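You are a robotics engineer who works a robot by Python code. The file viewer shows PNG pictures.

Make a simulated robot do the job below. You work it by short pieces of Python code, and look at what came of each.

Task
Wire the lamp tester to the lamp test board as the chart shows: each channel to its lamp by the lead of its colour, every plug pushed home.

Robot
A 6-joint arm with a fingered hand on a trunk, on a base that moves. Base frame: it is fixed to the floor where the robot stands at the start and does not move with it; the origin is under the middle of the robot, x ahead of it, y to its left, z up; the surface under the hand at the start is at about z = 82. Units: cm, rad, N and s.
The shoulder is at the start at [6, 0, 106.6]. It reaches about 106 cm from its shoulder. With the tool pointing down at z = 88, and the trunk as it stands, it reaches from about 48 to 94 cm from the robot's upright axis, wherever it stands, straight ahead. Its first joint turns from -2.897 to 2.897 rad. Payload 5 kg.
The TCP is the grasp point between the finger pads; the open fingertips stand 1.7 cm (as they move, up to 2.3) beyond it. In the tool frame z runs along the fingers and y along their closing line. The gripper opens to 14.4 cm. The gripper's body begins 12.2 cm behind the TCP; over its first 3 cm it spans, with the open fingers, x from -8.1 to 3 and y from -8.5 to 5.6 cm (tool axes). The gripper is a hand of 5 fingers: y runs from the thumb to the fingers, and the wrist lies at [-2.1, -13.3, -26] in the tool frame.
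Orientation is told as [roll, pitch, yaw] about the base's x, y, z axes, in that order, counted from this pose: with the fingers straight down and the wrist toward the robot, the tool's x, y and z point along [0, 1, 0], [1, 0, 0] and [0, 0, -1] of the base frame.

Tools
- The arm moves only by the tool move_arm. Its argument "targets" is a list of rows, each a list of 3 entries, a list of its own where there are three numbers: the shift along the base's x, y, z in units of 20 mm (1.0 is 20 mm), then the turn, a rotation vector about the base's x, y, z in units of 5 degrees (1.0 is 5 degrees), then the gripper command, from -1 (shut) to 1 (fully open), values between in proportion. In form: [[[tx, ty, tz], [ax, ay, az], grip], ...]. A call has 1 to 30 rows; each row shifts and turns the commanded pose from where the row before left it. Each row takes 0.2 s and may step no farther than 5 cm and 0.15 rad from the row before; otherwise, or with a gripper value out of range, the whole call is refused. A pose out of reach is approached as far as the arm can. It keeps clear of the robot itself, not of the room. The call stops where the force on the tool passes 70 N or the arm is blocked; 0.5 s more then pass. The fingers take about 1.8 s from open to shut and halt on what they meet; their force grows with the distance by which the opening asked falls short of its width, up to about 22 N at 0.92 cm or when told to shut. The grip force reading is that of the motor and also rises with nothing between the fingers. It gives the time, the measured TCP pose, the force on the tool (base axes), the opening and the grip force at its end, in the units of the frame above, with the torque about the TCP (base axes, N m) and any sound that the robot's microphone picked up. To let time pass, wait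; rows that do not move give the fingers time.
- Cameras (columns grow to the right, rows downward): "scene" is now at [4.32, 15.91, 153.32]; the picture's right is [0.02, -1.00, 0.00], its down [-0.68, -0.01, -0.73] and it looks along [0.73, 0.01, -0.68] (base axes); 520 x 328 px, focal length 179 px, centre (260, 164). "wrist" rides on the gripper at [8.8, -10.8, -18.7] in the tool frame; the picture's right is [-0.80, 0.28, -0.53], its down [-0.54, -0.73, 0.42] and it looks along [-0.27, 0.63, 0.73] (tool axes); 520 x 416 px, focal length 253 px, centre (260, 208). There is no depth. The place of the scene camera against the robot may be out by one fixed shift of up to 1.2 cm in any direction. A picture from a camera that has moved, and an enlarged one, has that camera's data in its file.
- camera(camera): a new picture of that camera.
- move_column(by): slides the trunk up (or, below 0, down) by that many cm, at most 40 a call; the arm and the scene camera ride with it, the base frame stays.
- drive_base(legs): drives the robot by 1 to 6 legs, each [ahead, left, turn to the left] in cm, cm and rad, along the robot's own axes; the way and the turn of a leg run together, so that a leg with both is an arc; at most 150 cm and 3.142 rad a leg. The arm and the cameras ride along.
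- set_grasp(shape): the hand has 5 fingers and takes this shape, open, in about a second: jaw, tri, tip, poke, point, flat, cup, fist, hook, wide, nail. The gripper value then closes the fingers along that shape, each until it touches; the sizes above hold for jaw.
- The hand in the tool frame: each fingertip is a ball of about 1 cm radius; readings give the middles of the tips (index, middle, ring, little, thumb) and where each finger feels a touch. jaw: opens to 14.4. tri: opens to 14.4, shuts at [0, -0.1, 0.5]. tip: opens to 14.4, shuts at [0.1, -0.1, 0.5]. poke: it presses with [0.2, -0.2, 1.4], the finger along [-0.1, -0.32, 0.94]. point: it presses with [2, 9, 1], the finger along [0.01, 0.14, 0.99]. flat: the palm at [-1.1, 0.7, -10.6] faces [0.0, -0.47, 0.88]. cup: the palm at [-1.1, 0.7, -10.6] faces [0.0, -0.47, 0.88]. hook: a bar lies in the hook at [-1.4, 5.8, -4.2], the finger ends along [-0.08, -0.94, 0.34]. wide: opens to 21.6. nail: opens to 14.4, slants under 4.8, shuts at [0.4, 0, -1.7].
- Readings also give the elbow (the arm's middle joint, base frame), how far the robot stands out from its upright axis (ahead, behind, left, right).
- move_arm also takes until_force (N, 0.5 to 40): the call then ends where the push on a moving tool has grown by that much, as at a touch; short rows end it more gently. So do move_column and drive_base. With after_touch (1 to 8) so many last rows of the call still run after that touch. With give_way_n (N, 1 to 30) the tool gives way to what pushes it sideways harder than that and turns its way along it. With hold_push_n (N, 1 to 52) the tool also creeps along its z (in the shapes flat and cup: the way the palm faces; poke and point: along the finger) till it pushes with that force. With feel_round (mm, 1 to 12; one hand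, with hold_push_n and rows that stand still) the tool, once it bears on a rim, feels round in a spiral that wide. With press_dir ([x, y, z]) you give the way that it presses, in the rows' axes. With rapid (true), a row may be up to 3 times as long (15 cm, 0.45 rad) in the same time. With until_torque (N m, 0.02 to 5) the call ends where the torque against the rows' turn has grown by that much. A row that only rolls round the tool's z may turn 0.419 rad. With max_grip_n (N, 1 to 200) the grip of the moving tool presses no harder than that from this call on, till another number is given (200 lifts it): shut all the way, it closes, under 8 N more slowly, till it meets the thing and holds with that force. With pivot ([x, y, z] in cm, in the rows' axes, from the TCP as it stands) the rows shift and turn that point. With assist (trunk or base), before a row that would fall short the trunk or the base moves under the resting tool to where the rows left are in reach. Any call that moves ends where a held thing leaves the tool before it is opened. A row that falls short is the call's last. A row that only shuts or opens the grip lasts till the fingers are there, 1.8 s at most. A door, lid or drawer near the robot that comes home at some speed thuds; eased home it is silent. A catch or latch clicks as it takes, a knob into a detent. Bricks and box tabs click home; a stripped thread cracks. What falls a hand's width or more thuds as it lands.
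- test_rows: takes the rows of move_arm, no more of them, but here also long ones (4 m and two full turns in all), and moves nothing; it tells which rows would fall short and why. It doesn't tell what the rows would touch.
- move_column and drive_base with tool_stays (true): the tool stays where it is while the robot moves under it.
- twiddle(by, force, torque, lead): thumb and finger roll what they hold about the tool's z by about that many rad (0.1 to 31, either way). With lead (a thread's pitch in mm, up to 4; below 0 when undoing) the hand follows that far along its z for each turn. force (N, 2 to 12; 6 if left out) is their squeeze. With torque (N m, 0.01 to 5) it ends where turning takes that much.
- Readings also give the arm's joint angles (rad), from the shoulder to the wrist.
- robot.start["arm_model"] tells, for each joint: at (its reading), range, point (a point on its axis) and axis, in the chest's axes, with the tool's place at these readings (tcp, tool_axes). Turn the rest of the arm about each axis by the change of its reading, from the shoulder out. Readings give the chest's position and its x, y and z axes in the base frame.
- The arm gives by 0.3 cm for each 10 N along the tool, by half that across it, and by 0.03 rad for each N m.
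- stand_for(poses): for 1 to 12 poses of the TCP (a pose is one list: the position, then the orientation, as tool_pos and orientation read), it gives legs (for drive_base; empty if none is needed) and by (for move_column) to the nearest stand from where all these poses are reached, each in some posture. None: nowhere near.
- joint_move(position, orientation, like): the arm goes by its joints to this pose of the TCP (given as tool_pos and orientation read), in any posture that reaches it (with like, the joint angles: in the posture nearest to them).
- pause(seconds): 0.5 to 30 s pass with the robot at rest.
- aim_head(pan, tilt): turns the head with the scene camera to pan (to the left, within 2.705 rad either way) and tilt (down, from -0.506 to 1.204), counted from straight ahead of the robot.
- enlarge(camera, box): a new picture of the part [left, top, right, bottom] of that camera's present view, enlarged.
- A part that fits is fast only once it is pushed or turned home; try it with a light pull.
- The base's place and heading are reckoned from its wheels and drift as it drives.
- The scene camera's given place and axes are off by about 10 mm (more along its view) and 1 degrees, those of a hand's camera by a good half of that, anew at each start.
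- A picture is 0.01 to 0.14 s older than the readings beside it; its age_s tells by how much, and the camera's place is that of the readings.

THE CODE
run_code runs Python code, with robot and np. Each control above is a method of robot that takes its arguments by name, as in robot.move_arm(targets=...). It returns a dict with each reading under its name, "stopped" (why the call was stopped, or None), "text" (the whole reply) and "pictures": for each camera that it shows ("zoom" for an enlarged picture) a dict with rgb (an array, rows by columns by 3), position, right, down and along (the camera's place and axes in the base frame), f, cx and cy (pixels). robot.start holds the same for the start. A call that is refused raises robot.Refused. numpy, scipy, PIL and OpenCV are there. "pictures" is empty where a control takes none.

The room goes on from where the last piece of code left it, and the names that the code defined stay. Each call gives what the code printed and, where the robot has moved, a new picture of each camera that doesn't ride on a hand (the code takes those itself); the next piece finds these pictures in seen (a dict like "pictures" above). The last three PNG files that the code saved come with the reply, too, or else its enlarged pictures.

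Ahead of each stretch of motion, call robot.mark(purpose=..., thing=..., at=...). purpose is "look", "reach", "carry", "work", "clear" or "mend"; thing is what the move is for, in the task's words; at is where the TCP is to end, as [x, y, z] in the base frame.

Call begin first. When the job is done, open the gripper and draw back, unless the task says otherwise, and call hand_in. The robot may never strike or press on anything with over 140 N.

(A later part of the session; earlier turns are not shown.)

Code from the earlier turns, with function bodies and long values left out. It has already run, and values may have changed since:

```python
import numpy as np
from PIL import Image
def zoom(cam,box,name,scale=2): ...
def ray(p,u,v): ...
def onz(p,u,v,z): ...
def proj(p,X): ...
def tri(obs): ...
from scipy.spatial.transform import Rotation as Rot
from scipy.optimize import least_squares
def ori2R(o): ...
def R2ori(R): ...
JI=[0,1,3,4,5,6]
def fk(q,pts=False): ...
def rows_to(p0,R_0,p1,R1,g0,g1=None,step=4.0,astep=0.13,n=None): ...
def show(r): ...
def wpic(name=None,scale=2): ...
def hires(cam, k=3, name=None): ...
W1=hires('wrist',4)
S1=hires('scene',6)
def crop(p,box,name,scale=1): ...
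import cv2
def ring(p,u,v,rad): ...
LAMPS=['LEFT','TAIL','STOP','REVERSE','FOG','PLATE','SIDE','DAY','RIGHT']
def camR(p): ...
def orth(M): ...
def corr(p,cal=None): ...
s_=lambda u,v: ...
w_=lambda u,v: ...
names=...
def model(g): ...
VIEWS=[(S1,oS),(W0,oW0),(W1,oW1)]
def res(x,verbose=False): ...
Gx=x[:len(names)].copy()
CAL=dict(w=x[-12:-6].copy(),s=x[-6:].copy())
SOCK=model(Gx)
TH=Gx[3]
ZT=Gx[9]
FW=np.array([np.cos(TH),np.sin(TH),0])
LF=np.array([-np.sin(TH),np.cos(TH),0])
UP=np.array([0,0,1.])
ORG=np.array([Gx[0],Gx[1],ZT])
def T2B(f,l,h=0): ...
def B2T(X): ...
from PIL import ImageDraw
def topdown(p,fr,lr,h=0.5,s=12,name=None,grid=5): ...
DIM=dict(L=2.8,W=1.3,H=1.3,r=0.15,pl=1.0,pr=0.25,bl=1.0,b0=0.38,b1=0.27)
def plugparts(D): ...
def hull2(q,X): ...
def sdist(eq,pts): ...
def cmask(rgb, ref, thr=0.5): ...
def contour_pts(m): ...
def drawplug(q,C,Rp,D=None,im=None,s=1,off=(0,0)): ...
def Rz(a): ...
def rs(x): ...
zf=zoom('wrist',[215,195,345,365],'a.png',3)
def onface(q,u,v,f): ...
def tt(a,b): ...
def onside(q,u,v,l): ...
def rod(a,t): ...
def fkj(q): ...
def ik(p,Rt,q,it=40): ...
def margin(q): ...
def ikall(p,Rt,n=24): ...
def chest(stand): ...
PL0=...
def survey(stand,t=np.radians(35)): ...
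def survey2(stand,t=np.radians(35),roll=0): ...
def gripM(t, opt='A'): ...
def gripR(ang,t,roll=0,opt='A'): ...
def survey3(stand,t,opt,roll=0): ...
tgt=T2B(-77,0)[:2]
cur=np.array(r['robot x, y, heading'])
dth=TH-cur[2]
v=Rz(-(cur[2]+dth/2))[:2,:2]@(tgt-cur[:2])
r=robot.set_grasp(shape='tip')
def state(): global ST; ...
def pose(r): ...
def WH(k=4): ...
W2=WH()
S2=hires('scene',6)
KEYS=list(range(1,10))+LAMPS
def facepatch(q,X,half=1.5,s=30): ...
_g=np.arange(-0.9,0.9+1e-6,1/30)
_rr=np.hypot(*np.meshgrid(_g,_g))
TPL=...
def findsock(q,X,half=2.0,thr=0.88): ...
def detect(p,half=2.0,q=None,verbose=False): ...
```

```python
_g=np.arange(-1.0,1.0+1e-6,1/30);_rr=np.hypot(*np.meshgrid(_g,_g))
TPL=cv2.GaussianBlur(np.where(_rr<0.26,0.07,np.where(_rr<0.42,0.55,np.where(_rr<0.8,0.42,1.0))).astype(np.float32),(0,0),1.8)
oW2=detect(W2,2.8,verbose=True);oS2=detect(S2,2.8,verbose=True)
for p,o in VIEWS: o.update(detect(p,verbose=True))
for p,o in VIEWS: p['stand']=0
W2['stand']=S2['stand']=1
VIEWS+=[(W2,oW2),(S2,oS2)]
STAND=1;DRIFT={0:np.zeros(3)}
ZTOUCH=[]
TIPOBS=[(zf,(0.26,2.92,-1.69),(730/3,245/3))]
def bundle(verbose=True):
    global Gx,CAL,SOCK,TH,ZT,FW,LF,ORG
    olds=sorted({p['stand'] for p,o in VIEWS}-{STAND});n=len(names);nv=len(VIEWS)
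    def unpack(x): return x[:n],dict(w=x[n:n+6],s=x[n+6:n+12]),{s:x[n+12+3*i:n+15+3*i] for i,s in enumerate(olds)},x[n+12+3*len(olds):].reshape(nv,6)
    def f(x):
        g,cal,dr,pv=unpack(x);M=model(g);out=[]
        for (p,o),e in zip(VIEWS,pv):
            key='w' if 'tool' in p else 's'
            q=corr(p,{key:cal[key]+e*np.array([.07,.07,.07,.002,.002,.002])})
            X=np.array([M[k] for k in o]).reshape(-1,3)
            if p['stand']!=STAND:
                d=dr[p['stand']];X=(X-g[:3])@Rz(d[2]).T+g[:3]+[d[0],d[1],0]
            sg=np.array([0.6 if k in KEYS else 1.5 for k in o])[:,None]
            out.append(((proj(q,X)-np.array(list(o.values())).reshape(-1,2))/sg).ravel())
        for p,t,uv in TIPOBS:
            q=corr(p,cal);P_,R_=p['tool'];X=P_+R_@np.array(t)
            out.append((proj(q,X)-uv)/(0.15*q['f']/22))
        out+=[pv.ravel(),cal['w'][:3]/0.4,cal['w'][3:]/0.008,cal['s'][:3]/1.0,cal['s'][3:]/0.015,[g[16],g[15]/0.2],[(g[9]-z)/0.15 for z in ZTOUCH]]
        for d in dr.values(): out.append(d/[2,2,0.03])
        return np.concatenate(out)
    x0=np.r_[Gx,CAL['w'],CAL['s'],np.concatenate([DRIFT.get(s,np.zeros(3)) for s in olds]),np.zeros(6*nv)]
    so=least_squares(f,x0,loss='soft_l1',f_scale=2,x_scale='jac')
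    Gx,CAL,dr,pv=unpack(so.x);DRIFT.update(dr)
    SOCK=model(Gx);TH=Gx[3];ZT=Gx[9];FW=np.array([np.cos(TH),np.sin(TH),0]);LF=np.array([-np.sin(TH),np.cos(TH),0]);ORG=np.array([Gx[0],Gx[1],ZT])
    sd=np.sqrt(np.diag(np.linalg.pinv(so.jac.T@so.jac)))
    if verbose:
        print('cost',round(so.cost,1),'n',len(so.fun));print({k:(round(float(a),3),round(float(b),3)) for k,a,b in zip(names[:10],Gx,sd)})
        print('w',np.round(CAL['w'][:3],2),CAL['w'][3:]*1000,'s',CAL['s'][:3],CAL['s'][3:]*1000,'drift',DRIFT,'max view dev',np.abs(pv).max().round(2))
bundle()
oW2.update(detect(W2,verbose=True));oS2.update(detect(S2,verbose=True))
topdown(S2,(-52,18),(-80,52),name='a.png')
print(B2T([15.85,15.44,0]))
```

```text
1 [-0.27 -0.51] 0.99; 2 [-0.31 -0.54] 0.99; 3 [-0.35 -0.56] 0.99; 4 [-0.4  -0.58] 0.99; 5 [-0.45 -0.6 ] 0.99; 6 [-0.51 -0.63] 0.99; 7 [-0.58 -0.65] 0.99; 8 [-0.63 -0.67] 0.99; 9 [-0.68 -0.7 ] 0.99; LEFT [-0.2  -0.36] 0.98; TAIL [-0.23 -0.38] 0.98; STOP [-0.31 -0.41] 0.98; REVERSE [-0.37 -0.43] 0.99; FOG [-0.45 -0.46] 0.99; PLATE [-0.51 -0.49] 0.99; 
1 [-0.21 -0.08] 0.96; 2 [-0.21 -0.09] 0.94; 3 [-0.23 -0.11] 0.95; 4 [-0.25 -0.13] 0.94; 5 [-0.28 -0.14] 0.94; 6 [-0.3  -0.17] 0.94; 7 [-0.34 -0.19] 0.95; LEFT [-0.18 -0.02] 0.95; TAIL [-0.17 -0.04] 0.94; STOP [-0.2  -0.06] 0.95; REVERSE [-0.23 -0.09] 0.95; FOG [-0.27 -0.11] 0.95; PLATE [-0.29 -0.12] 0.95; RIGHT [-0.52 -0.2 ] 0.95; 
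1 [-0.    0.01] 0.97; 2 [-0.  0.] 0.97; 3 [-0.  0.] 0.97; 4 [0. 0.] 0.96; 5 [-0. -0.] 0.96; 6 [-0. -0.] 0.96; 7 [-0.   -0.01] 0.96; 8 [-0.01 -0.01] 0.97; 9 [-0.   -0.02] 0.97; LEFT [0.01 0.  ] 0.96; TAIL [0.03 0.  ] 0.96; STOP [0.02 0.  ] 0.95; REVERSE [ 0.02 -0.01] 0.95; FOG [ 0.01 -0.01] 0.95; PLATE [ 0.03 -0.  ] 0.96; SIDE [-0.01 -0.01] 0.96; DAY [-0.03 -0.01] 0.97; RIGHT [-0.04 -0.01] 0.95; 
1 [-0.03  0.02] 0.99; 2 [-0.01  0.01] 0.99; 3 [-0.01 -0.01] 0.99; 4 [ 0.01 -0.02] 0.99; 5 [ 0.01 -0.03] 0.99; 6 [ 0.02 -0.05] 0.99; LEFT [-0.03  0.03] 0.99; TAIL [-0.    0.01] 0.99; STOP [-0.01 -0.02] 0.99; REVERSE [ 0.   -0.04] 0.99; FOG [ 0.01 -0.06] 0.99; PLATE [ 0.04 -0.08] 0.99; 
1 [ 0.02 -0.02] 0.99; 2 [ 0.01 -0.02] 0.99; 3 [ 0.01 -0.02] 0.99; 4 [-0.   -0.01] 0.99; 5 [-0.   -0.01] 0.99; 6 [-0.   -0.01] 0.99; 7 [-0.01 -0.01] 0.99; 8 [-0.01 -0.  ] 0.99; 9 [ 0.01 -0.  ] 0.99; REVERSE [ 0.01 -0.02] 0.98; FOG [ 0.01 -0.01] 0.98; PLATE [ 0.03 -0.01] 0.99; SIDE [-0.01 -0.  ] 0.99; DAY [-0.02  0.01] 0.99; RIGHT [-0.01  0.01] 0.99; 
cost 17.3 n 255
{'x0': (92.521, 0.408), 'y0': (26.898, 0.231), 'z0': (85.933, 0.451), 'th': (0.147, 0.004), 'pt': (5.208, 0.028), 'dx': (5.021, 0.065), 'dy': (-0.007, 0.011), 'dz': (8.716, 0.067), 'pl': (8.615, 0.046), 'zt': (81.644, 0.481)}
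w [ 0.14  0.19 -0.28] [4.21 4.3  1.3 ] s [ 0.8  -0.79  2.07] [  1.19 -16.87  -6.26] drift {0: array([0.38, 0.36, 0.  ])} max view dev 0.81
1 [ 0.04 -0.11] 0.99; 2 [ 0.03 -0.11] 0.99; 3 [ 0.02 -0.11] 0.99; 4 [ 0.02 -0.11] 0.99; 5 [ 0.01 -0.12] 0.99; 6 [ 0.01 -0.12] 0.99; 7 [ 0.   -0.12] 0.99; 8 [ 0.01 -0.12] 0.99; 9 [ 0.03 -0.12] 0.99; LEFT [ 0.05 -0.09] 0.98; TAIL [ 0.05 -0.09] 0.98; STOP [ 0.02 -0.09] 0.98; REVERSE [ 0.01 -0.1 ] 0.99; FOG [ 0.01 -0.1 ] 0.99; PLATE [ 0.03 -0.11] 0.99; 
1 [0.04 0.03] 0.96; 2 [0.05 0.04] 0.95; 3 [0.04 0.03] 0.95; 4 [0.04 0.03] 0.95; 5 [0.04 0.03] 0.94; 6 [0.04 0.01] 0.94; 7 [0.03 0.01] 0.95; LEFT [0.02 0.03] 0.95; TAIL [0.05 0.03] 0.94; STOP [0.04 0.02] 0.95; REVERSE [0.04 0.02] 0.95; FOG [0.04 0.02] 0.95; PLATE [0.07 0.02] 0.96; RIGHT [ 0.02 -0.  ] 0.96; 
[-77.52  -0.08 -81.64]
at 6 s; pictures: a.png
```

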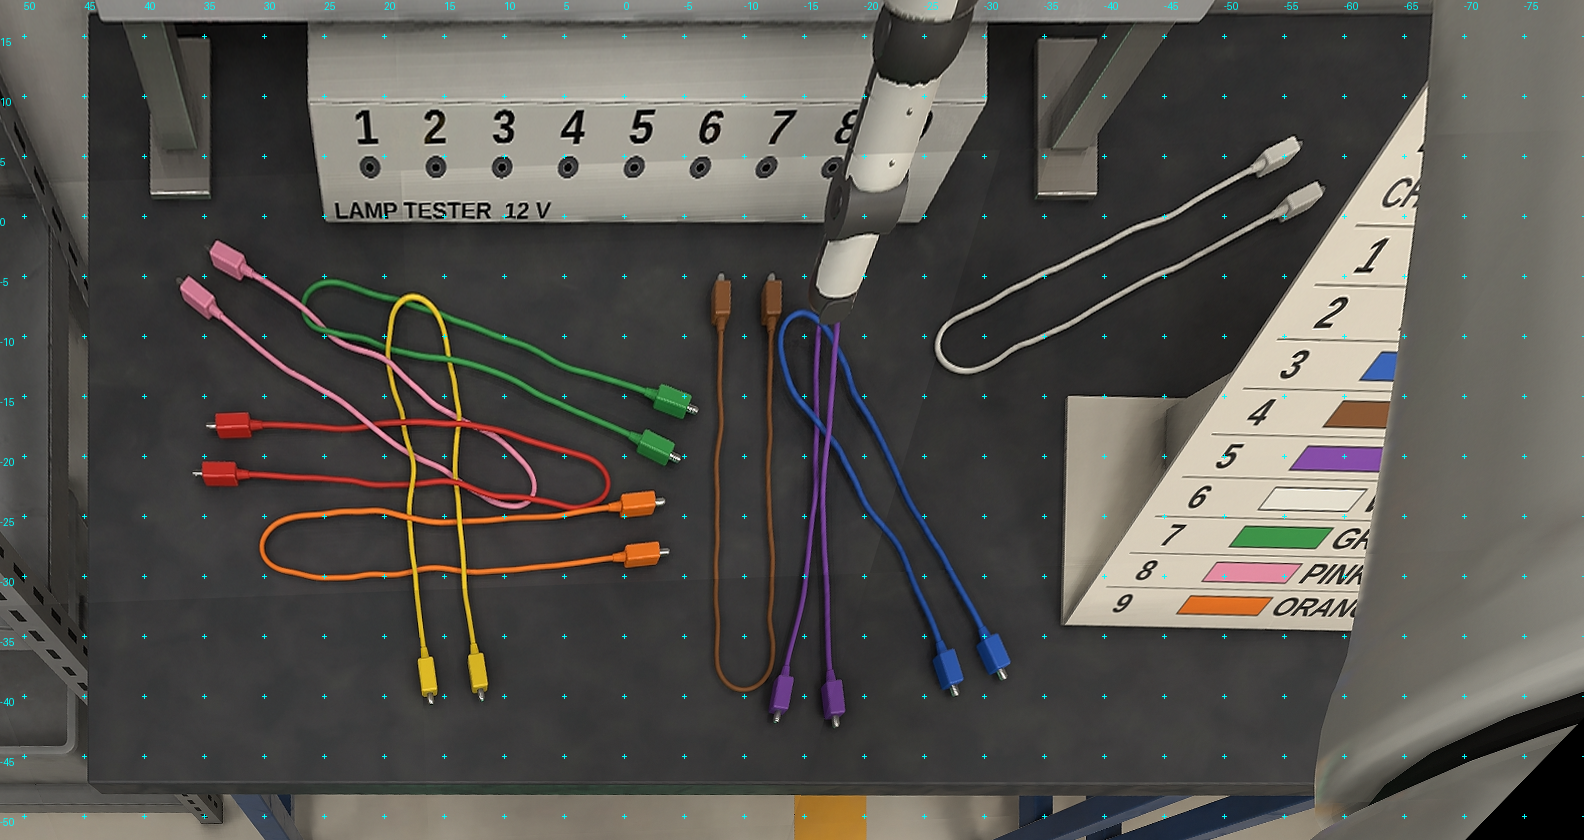

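```python
print('chart top left',B2T(onside(corr(W2),1240/.75,985/.75,-37)))
from scipy.spatial.transform import Slerp
from scipy.interpolate import PchipInterpolator, CubicSpline
def handpts(w):
    a=w/2
    return dict(itip=(0.1,a+1,0.5,0.95),idip=(0.1,a+2.2,-1.7,1),ipip=(0.2,a+4.3,-4.5,1.1),imcp=(0.5,5,-9,1.7),ttip=(0,-a-1,0.4,1),tip=(0,-a-2.6,-1.8,1.3),tmcp=(0,-5.8,-6,1.6),tb=(0.5,-5.5,-10,2.8),tb2=(0,-5,-14,3),
      mdip=(-1.3,0,-4.3,1.1),mpip=(-1.5,2.5,-5,1.1),rdip=(-3.5,0,-5.3,1),rpip=(-3.9,2.5,-5.5,1.1),ldip=(-5.2,-.3,-6.3,1),lpip=(-6.2,2,-6.8,1.1),pe=(-6.4,2,-11,1.8),pe2=(-6,-3,-14,2.2),pb=(-2,1,-14,3.5),
      cam=(8.8,-10.8,-19.3,2.6),camarm=(4.5,-10,-20,2),fl=(-2.1,-7,-18,5),fl2=(-2.1,-10,-22,5.5))
def boxd(X,lo,hi):
    d=np.maximum(np.array(lo)-X,X-np.array(hi));return np.linalg.norm(np.maximum(d,0),axis=1)+np.minimum(d.max(1),0)
def obst(X):
    T=B2T(X).reshape(-1,3);o={}
    o['table']=boxd(T,(-47,-90,-4),(18,45,0));o['tester']=boxd(T,(0,-25,0),(12,25,8.8));o['board']=boxd(T,(5,-40,9.5),(8.5,40,27.3))
    o['lamp']=np.min([np.linalg.norm(T-[4.9,8.6*i,23.3],axis=1)-2.9 for i in range(-4,5)],0)
    o['leg']=np.minimum(boxd(T,(6,35.5,0),(9.5,38.7,10)),boxd(T,(6,-38.7,0),(9.5,-35.5,10)))
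    c,s=np.cos(.52),np.sin(.52);Tc=np.c_[(T[:,0]+33.8)*c-T[:,2]*s,T[:,1],(T[:,0]+33.8)*s+T[:,2]*c]
    o['chart']=np.minimum(boxd(Tc,(-.3,-80,0),(1,-36.8,CHL)),boxd(T,(-25,-72,0),(-14.5,-44,14)))
    o['shelf']=boxd(T,(-27,54.5,-90),(20,200,200));o['wall']=19-T[:,0]
    return o
CHL=35
def chestof(r): return np.array(r['chest position'],float),orth(np.array(r['chest axes'],float).T)
def clearance(q,ch,w=2.4,skip=()):
    o,Rc=ch;p,Rt,Pj,_=fkj(q);H=handpts(w);nm=list(H);A=np.array(list(H.values()))
    X=list(p+A[:,:3]@Rt.T);rad=list(A[:,3])
    X+=[Pj[4]];rad+=[7.5];nm+=['wrist']
    for s in np.linspace(0,0.85,6): X.append(Pj[3]+(Pj[4]-Pj[3])*s);rad.append(6.5);nm.append('fore')
    X=o+np.array(X)@Rc.T;best=[]
    for k,d in obst(X).items():
        d=d-np.array(rad)
        for i in range(len(nm)):
            if (k,nm[i]) not in skip: best.append((round(float(d[i]),1),k,nm[i]))
    return sorted(best)
TIPSKIP={('table','itip'),('table','ttip')}
def path(wps,step=3.6,astep=0.12,ease=True):
    # wps: list of (pos,R,grip); smooth curve through them, sampled into poses
    Ps=np.array([w[0] for w in wps],float);Rs=Rot.from_matrix(np.array([w[1] for w in wps]));gs=np.array([w[2] for w in wps],float)
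    seg=[max(np.linalg.norm(Ps[i+1]-Ps[i])/step,(Rs[i+1]*Rs[i].inv()).magnitude()/astep,abs(gs[i+1]-gs[i])/0.22,0.05) for i in range(len(wps)-1)]
    s=np.r_[0,np.cumsum(seg)];Tt=B2T(Ps)
    ip=PchipInterpolator(s,Tt) if len(wps)>2 else (lambda u:np.array([np.interp(u,s,Tt[:,i]) for i in range(3)]).T)
    sl=Slerp(s,Rs);u=np.linspace(0,s[-1],400);PP=ip(u);RR=sl(u);GG=np.interp(u,s,gs)
    ds=np.maximum(np.maximum(np.linalg.norm(np.diff(PP,axis=0),axis=1)/step,(RR[1:]*RR[:-1].inv()).magnitude()/astep),np.abs(np.diff(GG))/0.22)+1e-9
    L=np.r_[0,np.cumsum(ds)];n=int(np.ceil(L[-1]+(1.0 if ease and L[-1]>1 else 0)))
    wgt=np.ones(n)
    if ease and n>2: wgt[0]=0.55;wgt[-1]=0.45
    uu=np.clip(np.interp(np.r_[0,np.cumsum(wgt)]/wgt.sum()*L[-1],L,u),0,s[-1])
    return [(T2B(*ip(np.array([a]))[0]),sl([a]).as_matrix()[0],float(np.interp(a,s,gs))) for a in uu]
def torows(ps):
    return [[((b[0]-a[0])/2).tolist(),(Rot.from_matrix(b[1]@a[1].T).as_rotvec()/np.radians(5)).tolist(),float(np.clip(b[2],-1,1))] for a,b in zip(ps[:-1],ps[1:])]
def gv(w): return 2*w/13.95-1
def check(ps,r_,verbose=True,wfix=None,q0=None):
    ch=chestof(r_);o,Rc=ch;q=np.array(r_['joint angles'],float) if q0 is None else q0.copy();worst={};mg=9;dqm=0;okall=True;q6=9
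    for p,Rt,g in ps:
        qn,ok=ik(Rc.T@(p-o),Rc.T@Rt,q);okall&=ok;dqm=max(dqm,np.abs(qn-q).max());q=qn;mg=min(mg,margin(q));q6=min(q6,abs(q[5]))
        for d,k,n in clearance(q,ch,wfix or max(1.3,(g+1)/2*13.95),TIPSKIP)[:4]: worst[(k,n)]=min(worst.get((k,n),99),d)
    w=sorted((d,)+k for k,d in worst.items())[:4]
    if verbose: print('rows',len(ps)-1,'ik',okall,'margin %.2f maxdq %.2f min|q6| %.2f'%(mg,dqm,q6),'end',q[JI].round(2),'clear',w)
    return dict(ok=okall,margin=mg,dq=dqm,q=q,clear=w[0][0])
GRIP=1.0
def here(): 
    P,R=pose(r);return (P,R,GRIP)
def run(ps,**kw):
    global r,GRIP
    rows=torows(ps)
    for i in range(0,len(rows),30):
        r=robot.move_arm(targets=rows[i:i+30],**kw);GRIP=rows[i:i+30][-1][2]
        if r['stopped']: break
    show(r);P,R=pose(r);print('  table frame',B2T(P),'miss',(P-ps[-1][0]).round(2),(Rot.from_matrix(R@ps[-1][1].T).as_rotvec()*1000).round(0),'q',r['joint angles'])
    return r
COL=dict(orange=(225,110,35),green=(55,145,70),purple=(130,70,175),yellow=(225,195,45),brown=(125,78,45),blue=(35,85,190),red=(200,40,40),pink=(225,130,175),white=None)
def zoomat(cam,X,halfcm=3.5,base=None):
    b=robot.camera(camera=cam)['pictures'][cam]
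    if cam=='wrist': b['tool']=pose(r)
    q=corr(b);u,v=proj(q,X);H,W=b['rgb'].shape[:2]
    hw=max(W/12,halfcm*q['f']/((X-q['position'])@q['along'])*W/H);hh=hw*H/W
    u=np.clip(u,hw,W-hw);v=np.clip(v,hh,H-hh)
    z=robot.enlarge(camera=cam,box=[int(round(u-hw)),int(round(v-hh)),int(round(u+hw)),int(round(v+hh))])['pictures']['zoom']
    if cam=='wrist': z['tool']=b['tool']
    return z
def maskof(rgb,col):
    if col=='white':
        a=cv2.GaussianBlur(rgb.astype(np.float32),(0,0),0.8);return (a.mean(2)>115)&(a.max(2)-a.min(2)<35)
    return cmask(rgb,COL[col],0.4)
def fitlying(z,col,f,l,ang,q=None,name=None,h=None):
    q=corr(z) if q is None else q;pts=contour_pts(maskof(z['rgb'],col));b,bo,pi=plugparts(DIM);h=DIM['H']/2 if h is None else h
    x=np.array([f,l,np.radians(ang)]);sc=q['f']/((T2B(f,l,h)-q['position'])@q['along'])
    mk=lambda x:(T2B(x[0],x[1],h),Rz(TH+x[2]))
    m=maskof(z['rgb'],col).astype(np.float32)
    # coarse search by overlap
    best=None
    for da in np.radians([-20,-10,0,10,20]):
        C,Rp=mk(x+[0,0,da]);v,_=hull2(q,C+b@Rp.T);c0=proj(q,C);K=int(3.0*sc)
        t=np.zeros((2*K+1,2*K+1),np.uint8);cv2.fillConvexPoly(t,np.round(v-c0+K).astype(np.int32),1)
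        t=t.astype(np.float32);t=t-0.5*(cv2.dilate(t,np.ones((int(.6*sc)|1,)*2))-t)
        s=cv2.filter2D(m,-1,t,borderType=cv2.BORDER_CONSTANT)
        yy,xx=np.mgrid[:m.shape[0],:m.shape[1]];s[np.hypot(xx-c0[0],yy-c0[1])>1.5*sc]=-1e9
        j,i=np.unravel_index(s.argmax(),s.shape)
        if best is None or s[j,i]>best[0]: best=(s[j,i],B2T(onz(q,i+.5,j+.5,ZT+h)),x[2]+da)
    x=np.array([best[1][0],best[1][1],best[2]])
    for band in (0.35,0.2,0.12):
        C,Rp=mk(x)
        k=(np.abs(sdist(hull2(q,C+b@Rp.T)[1],pts))<band*sc)&(sdist(hull2(q,C+bo@Rp.T)[1],pts)>0.12*sc)&(sdist(hull2(q,C+pi@Rp.T)[1],pts)>0.15*sc)
        so=least_squares(lambda x:(sdist(hull2(q,mk(x)[0]+b@mk(x)[1].T)[1],pts[k])+0.5)/sc,x,loss='soft_l1',f_scale=0.02,x_scale=[1,1,1]);x=so.x
    if name:
        im=Image.fromarray(z['rgb']).resize((z['rgb'].shape[1]*2,z['rgb'].shape[0]*2),Image.LANCZOS);drawplug(q,*mk(x),im=im,s=2);im.save(name)
    print(col,'at',x[:2].round(2),'angle %.1f'%np.degrees(x[2]),'rms %.3f'%np.std(so.fun),'n',k.sum())
    return x[0],x[1],np.degrees(x[2])
z=zoomat('scene',T2B(-7,-10,0.6));b1=fitlying(z,'brown',-7,-8.1,0,name='a.png');b2=fitlying(z,'brown',-7,-12.3,0)
PIN=np.array([0.08,0,0.45])   # pinch point in the tool frame
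def pickpose(pl,t,opt,back=0.4,h=1.0,lift=0,retreat=0):
    f,l,a=pl;a=np.radians(a);Rg=gripR(a,np.radians(t),0,opt)
    X=T2B(f-(back+retreat)*np.cos(a),l-(back+retreat)*np.sin(a),h+lift);return X-Rg@PIN,Rg
P1,R1=pickpose(b1,35,'A',lift=6,retreat=2)
ps=path([here(),(P1,R1,gv(2.6))]);check(ps,r)
check(path([(P1,R1,gv(2.6)),(*pickpose(b1,35,'A'),gv(2.6))]),r,q0=check(ps,r,False)['q'])
print(robot.test_rows(targets=torows(ps))['text'])
```

```text
chart top left [-18.81 -37.    26.33]
brown at [-7.29 -8.05] angle -1.9 rms 0.032 n 49
brown at [ -7.17 -12.29] angle -5.3 rms 0.037 n 35
rows 16 ik True margin 0.21 maxdq 0.35 min|q6| 0.47 end [-0.12  0.37  2.07 -1.58  0.88  2.8 ] clear [(7.5, 'table', 'tip'), (7.8, 'table', 'idip'), (8.2, 'table', 'lpip'), (8.5, 'table', 'ldip')]
rows 3 ik True margin 0.05 maxdq 0.08 min|q6| 0.86 end [-0.12  0.54  2.   -1.69  0.86  2.95] clear [(1.5, 'table', 'tip'), (1.8, 'table', 'idip'), (2.2, 'table', 'lpip'), (2.5, 'table', 'ldip')]
every row is in reach
fingertips at the last pose, as now bent (base frame): [[84.9, 9.5, 88.8], [78.8, 17.4, 93.9], [76.3, 17.6, 93.5], [74.3, 17.4, 93.4], [83.1, 25.5, 88.9]]
at 6 s; pictures: scene, a.png
```

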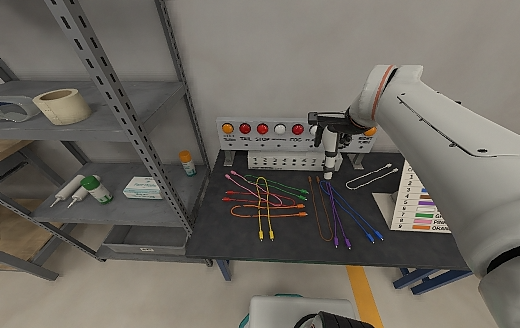

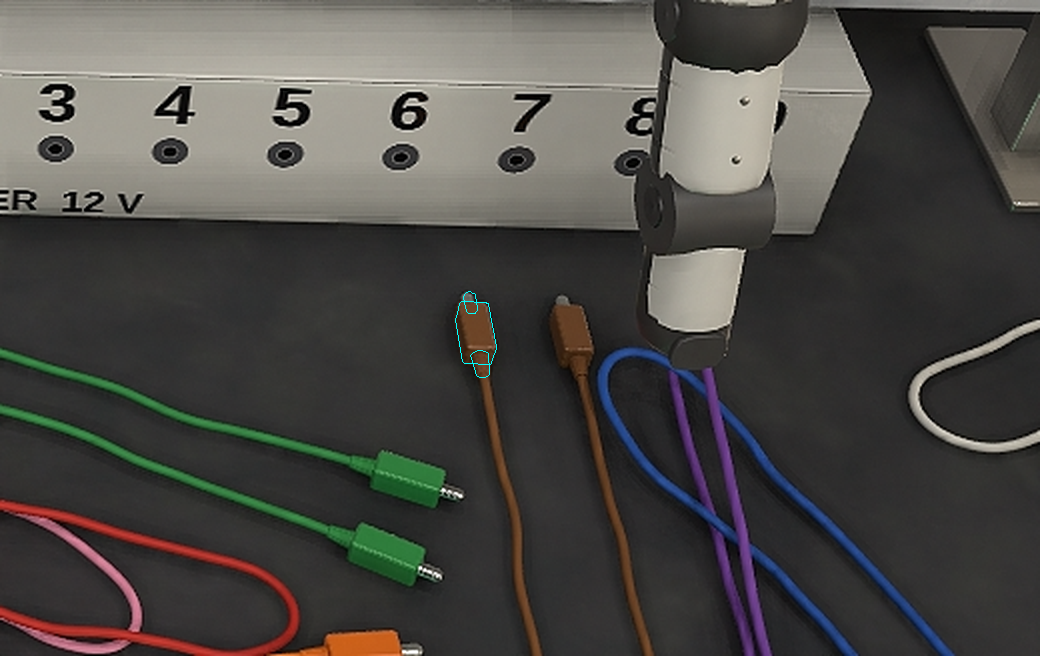

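```python
CHL=30.6
P1,R1=pickpose(b1,40,'A',lift=5,retreat=1.5)
ps=path([here(),(P1,R1,gv(2.6))]);c=check(ps,r)
check(path([(P1,R1,gv(2.6)),(*pickpose(b1,40,'A'),gv(2.6))]),r,q0=c['q'])
robot.mark(purpose='reach',thing='plug of the brown lead',at=pickpose(b1,40,'A')[0].tolist())
run(ps);print(r['text'])
W3=WH();S3=hires('scene',6)
Image.fromarray(W3['rgb']).resize((1560,1248),Image.LANCZOS).save('a.png')
crop(S3,(1200,700,2400,1500),'b.png',1.2)
```

```text
rows 16 ik True margin -0.03 maxdq 0.42 min|q6| 0.39 end [-0.13  0.4   2.11 -1.76  0.87  3.03] clear [(6.4, 'table', 'lpip'), (6.4, 'table', 'tip'), (6.7, 'table', 'idip'), (6.8, 'table', 'ldip')]
rows 3 ik True margin -0.16 maxdq 0.07 min|q6| 0.87 end [-0.12  0.55  2.06 -1.85  0.87  3.16] clear [(1.4, 'table', 'lpip'), (1.4, 'table', 'tip'), (1.6, 'table', 'idip'), (1.8, 'table', 'ldip')]
t 10.6 pos [84.21, 17.61, 88.14] ori [0.69, 0.002, -1.458] F [-0.4, -0.8, 0.3] T [0.03, -0.05, -0.01] w 2.62 gf 0.1 stop None
  table frame [-9.58 -7.97  6.5 ] miss [-0.05  0.    0.2 ] [ 1.  8. -2.] q [-0.122, 0.394, 0.0, 2.117, -1.742, 0.867, 3.011]
clock: 10.6
tool_pos: [84.21, 17.61, 88.14]
orientation: [0.69, 0.002, -1.458]
contact_force: [-0.4, -0.8, 0.3]
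wrist_torque: [0.03, -0.05, -0.01]
gripper_width: 2.62
grasp_force: 0.1
shape: tip
fingertips: [[-0.11, 2.3, 0.64], [-1.15, -0.7, -6.59], [-3.5, -0.97, -7.85], [-5.19, -1.19, -8.83], [-0.03, -2.5, 0.31]]
joint angles: [-0.122, 0.394, 0.0, 2.117, -1.742, 0.867, 3.011]
elbow: [38.32, 21.01, 137.75]
joints allow a turn about the tool's z of: [4.887, 0.0]
trunk travel left (down, up): [-47.5, 11.5]
robot x, y, heading: [15.85, 15.44, 0.158]
stands out: [70.0, 31.9, 31.9, 31.9]
chest position: [15.7, 15.51, 106.48]
chest axes: [[0.9877, 0.1562, -0.001], [-0.1562, 0.9877, -0.0004], [0.001, 0.0006, 1.0]]
head pan, tilt: [0.016, 0.752]
at 11 s; pictures: scene, a.png, b.png
```

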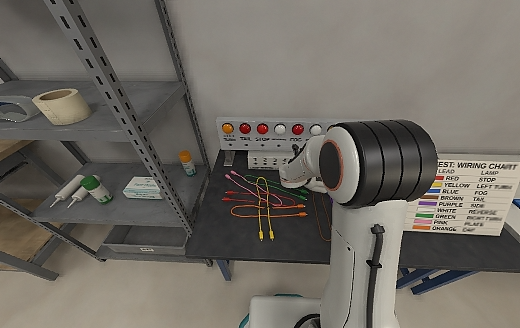

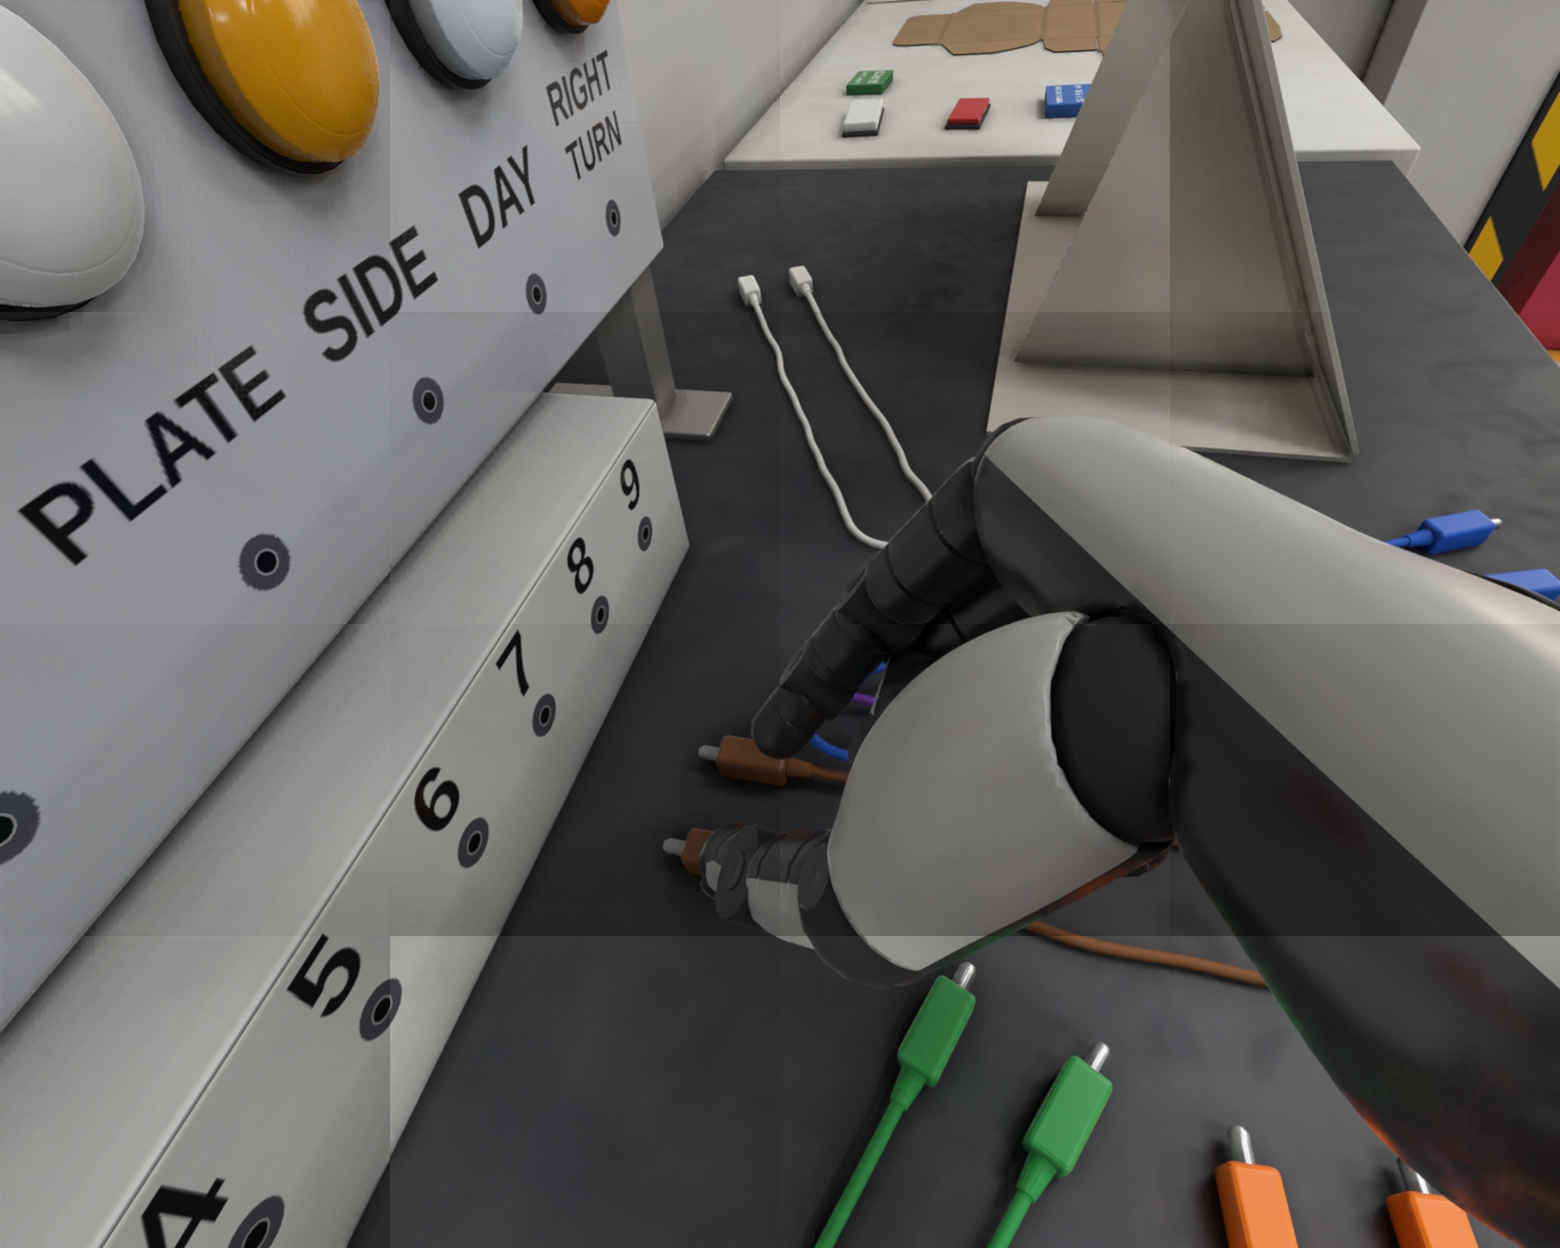

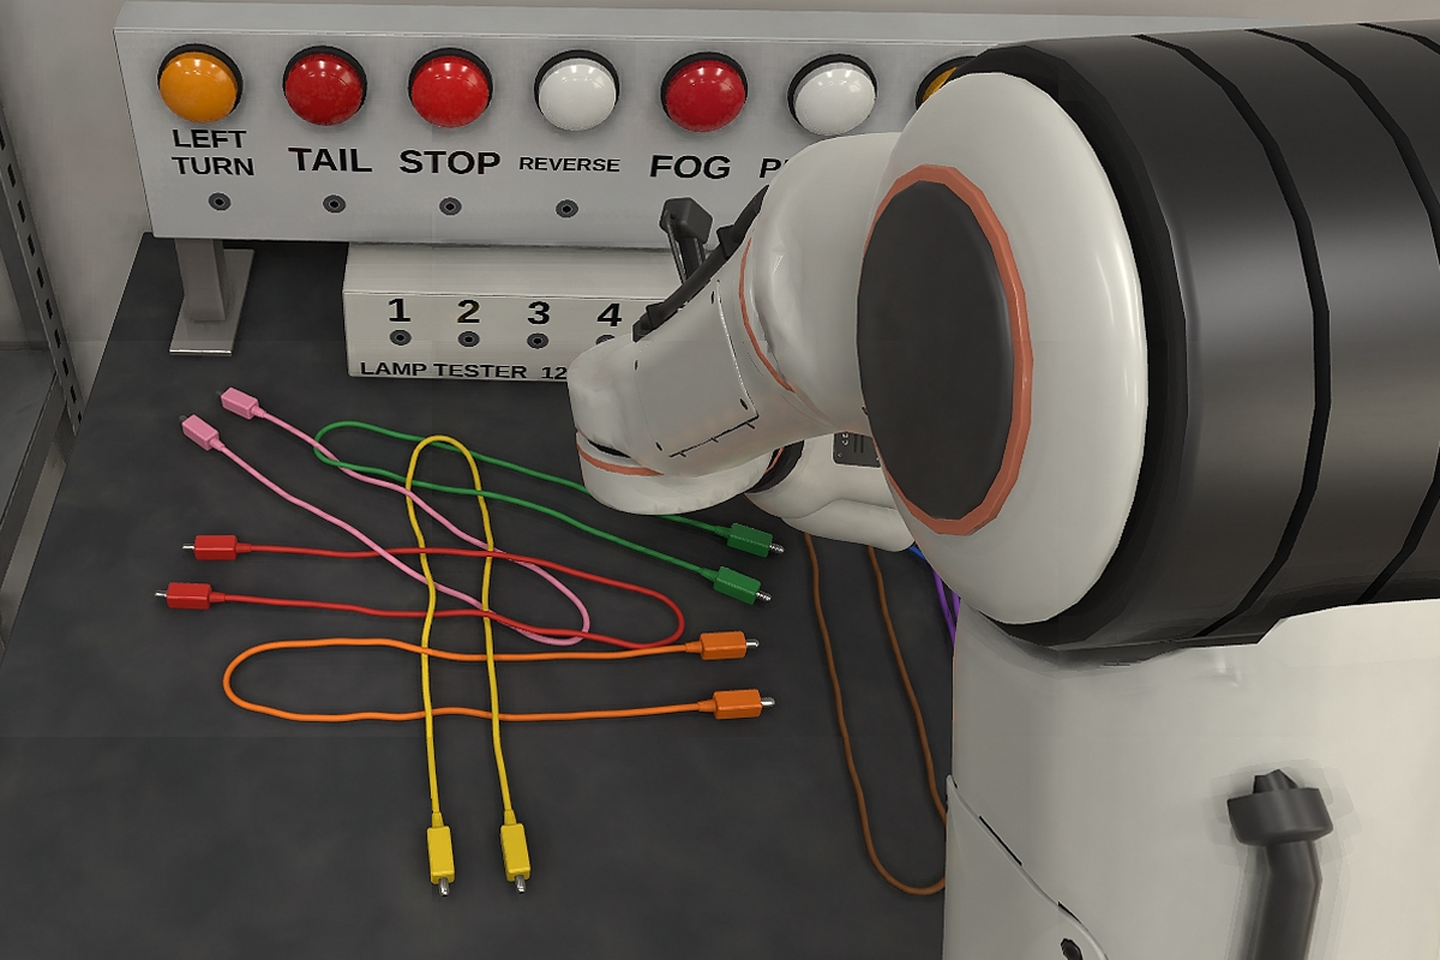

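```python
W3['stand']=S3['stand']=1
oW3=detect(W3,2.0,verbose=True)
VIEWS.append((W3,oW3));bundle();detect(W3,verbose=True)
def poseq(p,Rt,z=None,q0=None):
    o,Rc=chestof(r)
    if z is not None: o[2]=z
    return ik(Rc.T@(p-o),Rc.T@Rt,np.array(r['joint angles']) if q0 is None else q0)
for z_ in (106.5,100,95,90):
    for t in (32,35,40):
        out=[poseq(*pickpose(b1,t,'A'),z_)[0]]
        for k in (4,9,'TAIL'):
            Rg=gripR(0,np.radians(t));out.append(poseq(SOCK[k]-FW*2-Rg@PIN,Rg,z_)[0])
        print(z_,t,[str(q[JI].round(2)) for q in out])
```

```text
5 [0.15 0.43] 0.95; 6 [0.19 0.41] 0.98; 7 [0.23 0.4 ] 0.98; 8 [0.28 0.39] 0.98; 9 [0.33 0.38] 0.98; PLATE [0.18 0.29] 0.96; SIDE [0.18 0.27] 0.97; DAY [0.21 0.26] 0.98; RIGHT [0.24 0.25] 0.98; 
cost 19.7 n 279
{'x0': (92.621, 0.178), 'y0': (26.884, 0.147), 'z0': (86.069, 0.307), 'th': (0.146, 0.003), 'pt': (5.193, 0.015), 'dx': (4.976, 0.034), 'dy': (-0.005, 0.011), 'dz': (8.708, 0.038), 'pl': (8.589, 0.025), 'zt': (81.795, 0.329)}
w [ 0.17  0.17 -0.12] [5.07 5.19 1.84] s [ 0.82 -0.8   2.33] [  2.68 -16.43  -5.73] drift {0: array([0.32, 0.28, 0.  ])} max view dev 0.7
5 [-0.    0.06] 0.95; 6 [-0.01  0.04] 0.98; 7 [-0.01  0.04] 0.98; 8 [-0.01  0.03] 0.98; 9 [0.01 0.03] 0.98; PLATE [0.   0.03] 0.96; SIDE [-0.04  0.03] 0.97; DAY [-0.05  0.02] 0.97; RIGHT [-0.05  0.02] 0.98; 
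106.5 32 ['[-0.11  0.54  1.97 -1.59  0.86  2.81]', '[-0.32  0.64  1.68 -1.39  1.07  2.57]', '[ 0.15  0.58  1.78 -1.53  0.68  2.57]', '[-0.58  0.92  0.96 -1.33  1.6   2.11]']
106.5 35 ['[-0.11  0.54  2.   -1.68  0.86  2.94]', '[-0.33  0.64  1.72 -1.46  1.05  2.68]', '[ 0.15  0.58  1.82 -1.65  0.66  2.73]', '[-0.59  0.89  1.03 -1.36  1.55  2.21]']
106.5 40 ['[-0.12  0.54  2.05 -1.85  0.87  3.15]', '[-0.34  0.63  1.78 -1.58  1.03  2.86]', '[ 0.15  0.57  1.88 -1.87  0.65  3.  ]', '[-0.6   0.86  1.13 -1.41  1.48  2.38]']
100 32 ['[-0.11  0.41  1.96 -1.47  0.91  2.61]', '[-0.32  0.54  1.66 -1.34  1.14  2.41]', '[ 0.15  0.48  1.76 -1.37  0.72  2.35]', '[-0.58  0.88  0.88 -1.36  1.72  1.97]']
100 35 ['[-0.11  0.4   2.   -1.55  0.89  2.74]', '[-0.33  0.53  1.7  -1.39  1.11  2.52]', '[ 0.15  0.46  1.8  -1.46  0.68  2.49]', '[-0.59  0.84  0.96 -1.38  1.65  2.07]']
100 40 ['[-0.12  0.4   2.06 -1.7   0.87  2.95]', '[-0.34  0.51  1.77 -1.5   1.07  2.7 ]', '[ 0.15  0.45  1.87 -1.66  0.64  2.76]', '[-0.6   0.8   1.07 -1.41  1.57  2.24]']
95 32 ['[-0.11  0.32  1.94 -1.38  0.96  2.46]', '[-0.32  0.47  1.63 -1.31  1.21  2.29]', '[ 0.15  0.41  1.73 -1.26  0.78  2.18]', '[-0.58  0.87  0.77 -1.4   1.82  1.83]']
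95 35 ['[-0.11  0.31  1.98 -1.45  0.93  2.57]', '[-0.33  0.46  1.67 -1.35  1.17  2.39]', '[ 0.15  0.39  1.77 -1.33  0.73  2.31]', '[-0.59  0.82  0.87 -1.4   1.75  1.95]']
95 40 ['[-0.12  0.3   2.05 -1.59  0.89  2.78]', '[-0.34  0.44  1.75 -1.44  1.12  2.57]', '[ 0.15  0.37  1.85 -1.5   0.66  2.56]', '[-0.6   0.77  1.   -1.43  1.65  2.12]']
90 32 ['[-0.11  0.25  1.9  -1.31  1.02  2.3 ]', '[-0.32  0.42  1.57 -1.28  1.28  2.17]', '[ 0.15  0.35  1.68 -1.17  0.85  2.02]', '[-0.58  0.9   0.59 -1.47  1.96  1.66]']
90 35 ['[-0.11  0.23  1.95 -1.37  0.98  2.41]', '[-0.33  0.4   1.62 -1.32  1.24  2.27]', '[ 0.15  0.33  1.73 -1.23  0.79  2.14]', '[-0.59  0.83  0.73 -1.45  1.86  1.8 ]']
90 40 ['[-0.12  0.22  2.01 -1.49  0.93  2.61]', '[-0.34  0.38  1.7  -1.4   1.18  2.44]', '[ 0.15  0.3   1.8  -1.35  0.7   2.36]', '[-0.6   0.76  0.89 -1.45  1.74  1.99]']
at 11 s; pictures: none, as the robot has not moved
```

```python
def sub(p,X,halfcm=4):
    q=corr(p);u,v=proj(q,X);k=int(halfcm*q['f']/((X-q['position'])@q['along']))
    u0,v0=max(0,int(u)-k),max(0,int(v)-k);z=dict(p);z['rgb']=p['rgb'][v0:v0+2*k,u0:u0+2*k].copy();z['cx']=p['cx']-u0;z['cy']=p['cy']-v0;return z
def maskof(rgb,col):
    a=cv2.GaussianBlur(rgb.astype(np.float32),(0,0),0.7)
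    if col=='white': return (a.mean(2)>115)&(a.max(2)-a.min(2)<35)
    ch=a-a.mean(2,keepdims=True);rc=np.array(COL[col],float);rc-=rc.mean();rc/=np.linalg.norm(rc)
    amp=ch@rc;cos=amp/(np.linalg.norm(ch,axis=2)+1e-6);ok=(cos>0.9)&(amp>12)
    if ok.sum()<5: return ok
    loc=cv2.dilate(np.where(ok,amp,0).astype(np.float32),np.ones((9,9)))
    return (cos>0.8)&(amp>np.maximum(8,0.45*loc))&(cv2.dilate(ok.astype(np.uint8),np.ones((3,3)))>0)
b1=fitlying(sub(W2,T2B(-7,-8,.6)),'brown',-7.2,-8.05,0,name='a.png');b2=fitlying(sub(W2,T2B(-7,-12,.6)),'brown',-7.2,-12.3,0)
z=zoomat('wrist',T2B(-7,-10,.6),4)
im=Image.fromarray((255*(z['rgb']/255.)**0.7).astype(np.uint8)).resize((1040,832),Image.LANCZOS)
for b in (b1,b2): drawplug(corr(z),T2B(b[0],b[1],DIM['H']/2),Rz(TH+np.radians(b[2])),im=im,s=2)
def drawtips(z,im,s=2):
    d=ImageDraw.Draw(im);q=corr(z);P,R=z['tool']
    for t in (r['fingertips'][0],r['fingertips'][4]):
        X=P+R@np.array(t);u,v=proj(q,X)*s;rr=s*q['f']/((X-q['position'])@q['along'])
        d.ellipse([u-rr,v-rr,u+rr,v+rr],outline=(255,255,0))
drawtips(z,im);im.save('b.png')
fitlying(z,'brown',*b2)
```

```text
brown at [-7.36 -8.04] angle -0.5 rms 0.024 n 89
brown at [ -7.36 -12.19] angle -0.2 rms 0.018 n 88
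brown at [ -7.18 -12.17] angle -0.2 rms 0.014 n 234
at 11 s; pictures: a.png, b.png
```

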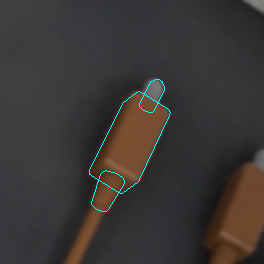

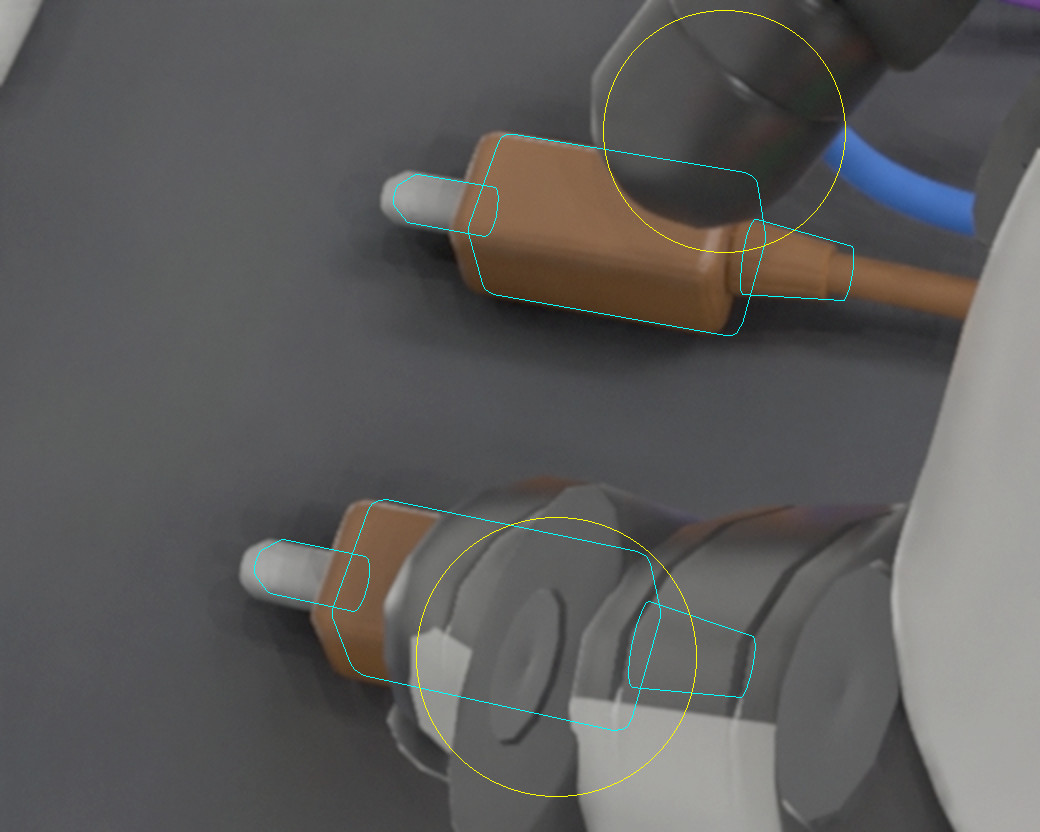

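```python
b1=(-7.18,-8.03,-0.4)
PIN=np.array([0.0,-0.08,0.48])
def pickpose(pl,t,opt,back=0.4,h=0.95,lift=0,retreat=0,roll=3):
    f,l,a=pl;a=np.radians(a);Rg=gripR(a,np.radians(t),np.radians(-roll if opt=='A' else roll),opt)
    X=T2B(f-(back+retreat)*np.cos(a),l-(back+retreat)*np.sin(a),h+lift);return X-Rg@PIN,Rg
def safe(ps,mg=0.04,cl=0.3,**kw):
    c=check(ps,r,**kw);assert c['ok'] and c['margin']>mg and c['clear']>cl and c['dq']<0.8,'path not safe';return c
def line(a,b,n):
    sl=Slerp([0,1],Rot.from_matrix(np.array([a[1],b[1]])))
    return [(a[0]+(b[0]-a[0])*s,sl([s]).as_matrix()[0],a[2]+(b[2]-a[2])*s) for s in np.linspace(0,1,n+1)]
r=robot.move_column(by=-3);show(r)
A1=(*pickpose(b1,35,'A',lift=0.9),GRIP);A2=(*pickpose(b1,35,'A',lift=-0.6),GRIP)
ps=line(here(),A1,2)+line(A1,A2,12)[1:]
c=check(ps,r);assert c['q'][6]<2.95
run(ps,until_force=2.5);print(r['text'])
P,R=pose(r);print('pinch',B2T(P+R@PIN),[B2T(P+R@np.array(r['fingertips'][i])) for i in (0,4)])
z=zoomat('wrist',T2B(-7,-8,.6),4)
def bright(z,s=2,g=0.7): return Image.fromarray((255*(z['rgb']/255.)**g).astype(np.uint8)).resize((int(z['rgb'].shape[1]*s),int(z['rgb'].shape[0]*s)),Image.LANCZOS)
im=bright(z);drawplug(corr(z),T2B(b1[0],b1[1],DIM['H']/2),Rz(TH+np.radians(b1[2])),im=im,s=2);drawtips(z,im);im.save('b.png')
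```

```text
t 11.7 pos [84.12, 17.63, 85.05] ori [0.69, 0.0, -1.458] F [-0.5, 0.4, 0.3] T [-0.02, -0.02, -0.04] w 2.75 gf 0.1 stop None
rows 14 ik True margin -0.01 maxdq 0.09 min|q6| 0.87 end [-0.13  0.5   2.01 -1.7   0.9   2.88] clear [(0.7, 'table', 'tip'), (1.4, 'table', 'idip'), (1.8, 'table', 'lpip'), (1.9, 'table', 'ldip')]
t 13.8 pos [86.19, 17.62, 84.06] ori [0.611, -0.052, -1.43] F [-0.1, -0.9, 1.7] T [0.02, -0.03, 0.02] w 2.56 gf 0.0 stop stopped in row 6: the force on the tool changed by as much as was asked; the commanded pose now lies on the row's line, as far along as the tool got
  table frame [-7.71 -8.23  2.26] miss [ 0.17 -0.12  1.52] [ 0. -0.  2.] q [-0.124, 0.468, 0.0, 2.016, -1.679, 0.901, 2.841]
clock: 13.8
tool_pos: [86.19, 17.62, 84.06]
orientation: [0.611, -0.052, -1.43]
contact_force: [-0.1, -0.9, 1.7]
wrist_torque: [0.02, -0.03, 0.02]
gripper_width: 2.56
grasp_force: 0.0
shape: tip
fingertips: [[-0.11, 2.3, 0.64], [-1.15, -0.7, -6.59], [-3.5, -0.97, -7.85], [-5.19, -1.19, -8.83], [-0.02, -2.47, 0.51]]
touch: [-, -, -, -, [-0.74, -2.68, 1.69]]
joint angles: [-0.124, 0.468, 0.0, 2.016, -1.679, 0.901, 2.841]
elbow: [40.13, 21.76, 133.49]
joints allow a turn about the tool's z of: [2.618, -0.873]
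trunk travel left (down, up): [-44.6, 14.4]
robot x, y, heading: [15.85, 15.43, 0.158]
stands out: [71.8, 31.9, 31.9, 31.9]
chest position: [15.69, 15.49, 103.68]
chest axes: [[0.9877, 0.1562, -0.001], [-0.1562, 0.9877, -0.0004], [0.0009, 0.0006, 1.0]]
head pan, tilt: [0.016, 0.752]
stopped in row 6: the force on the tool changed by as much as was asked; the commanded pose now lies on the row's line, as far along as the tool got
pinch [-7.43 -8.17  1.87] [array([ -7.45, -10.56,   1.8 ]), array([-7.42, -5.79,  1.71])]
at 14 s; pictures: scene, b.png
```

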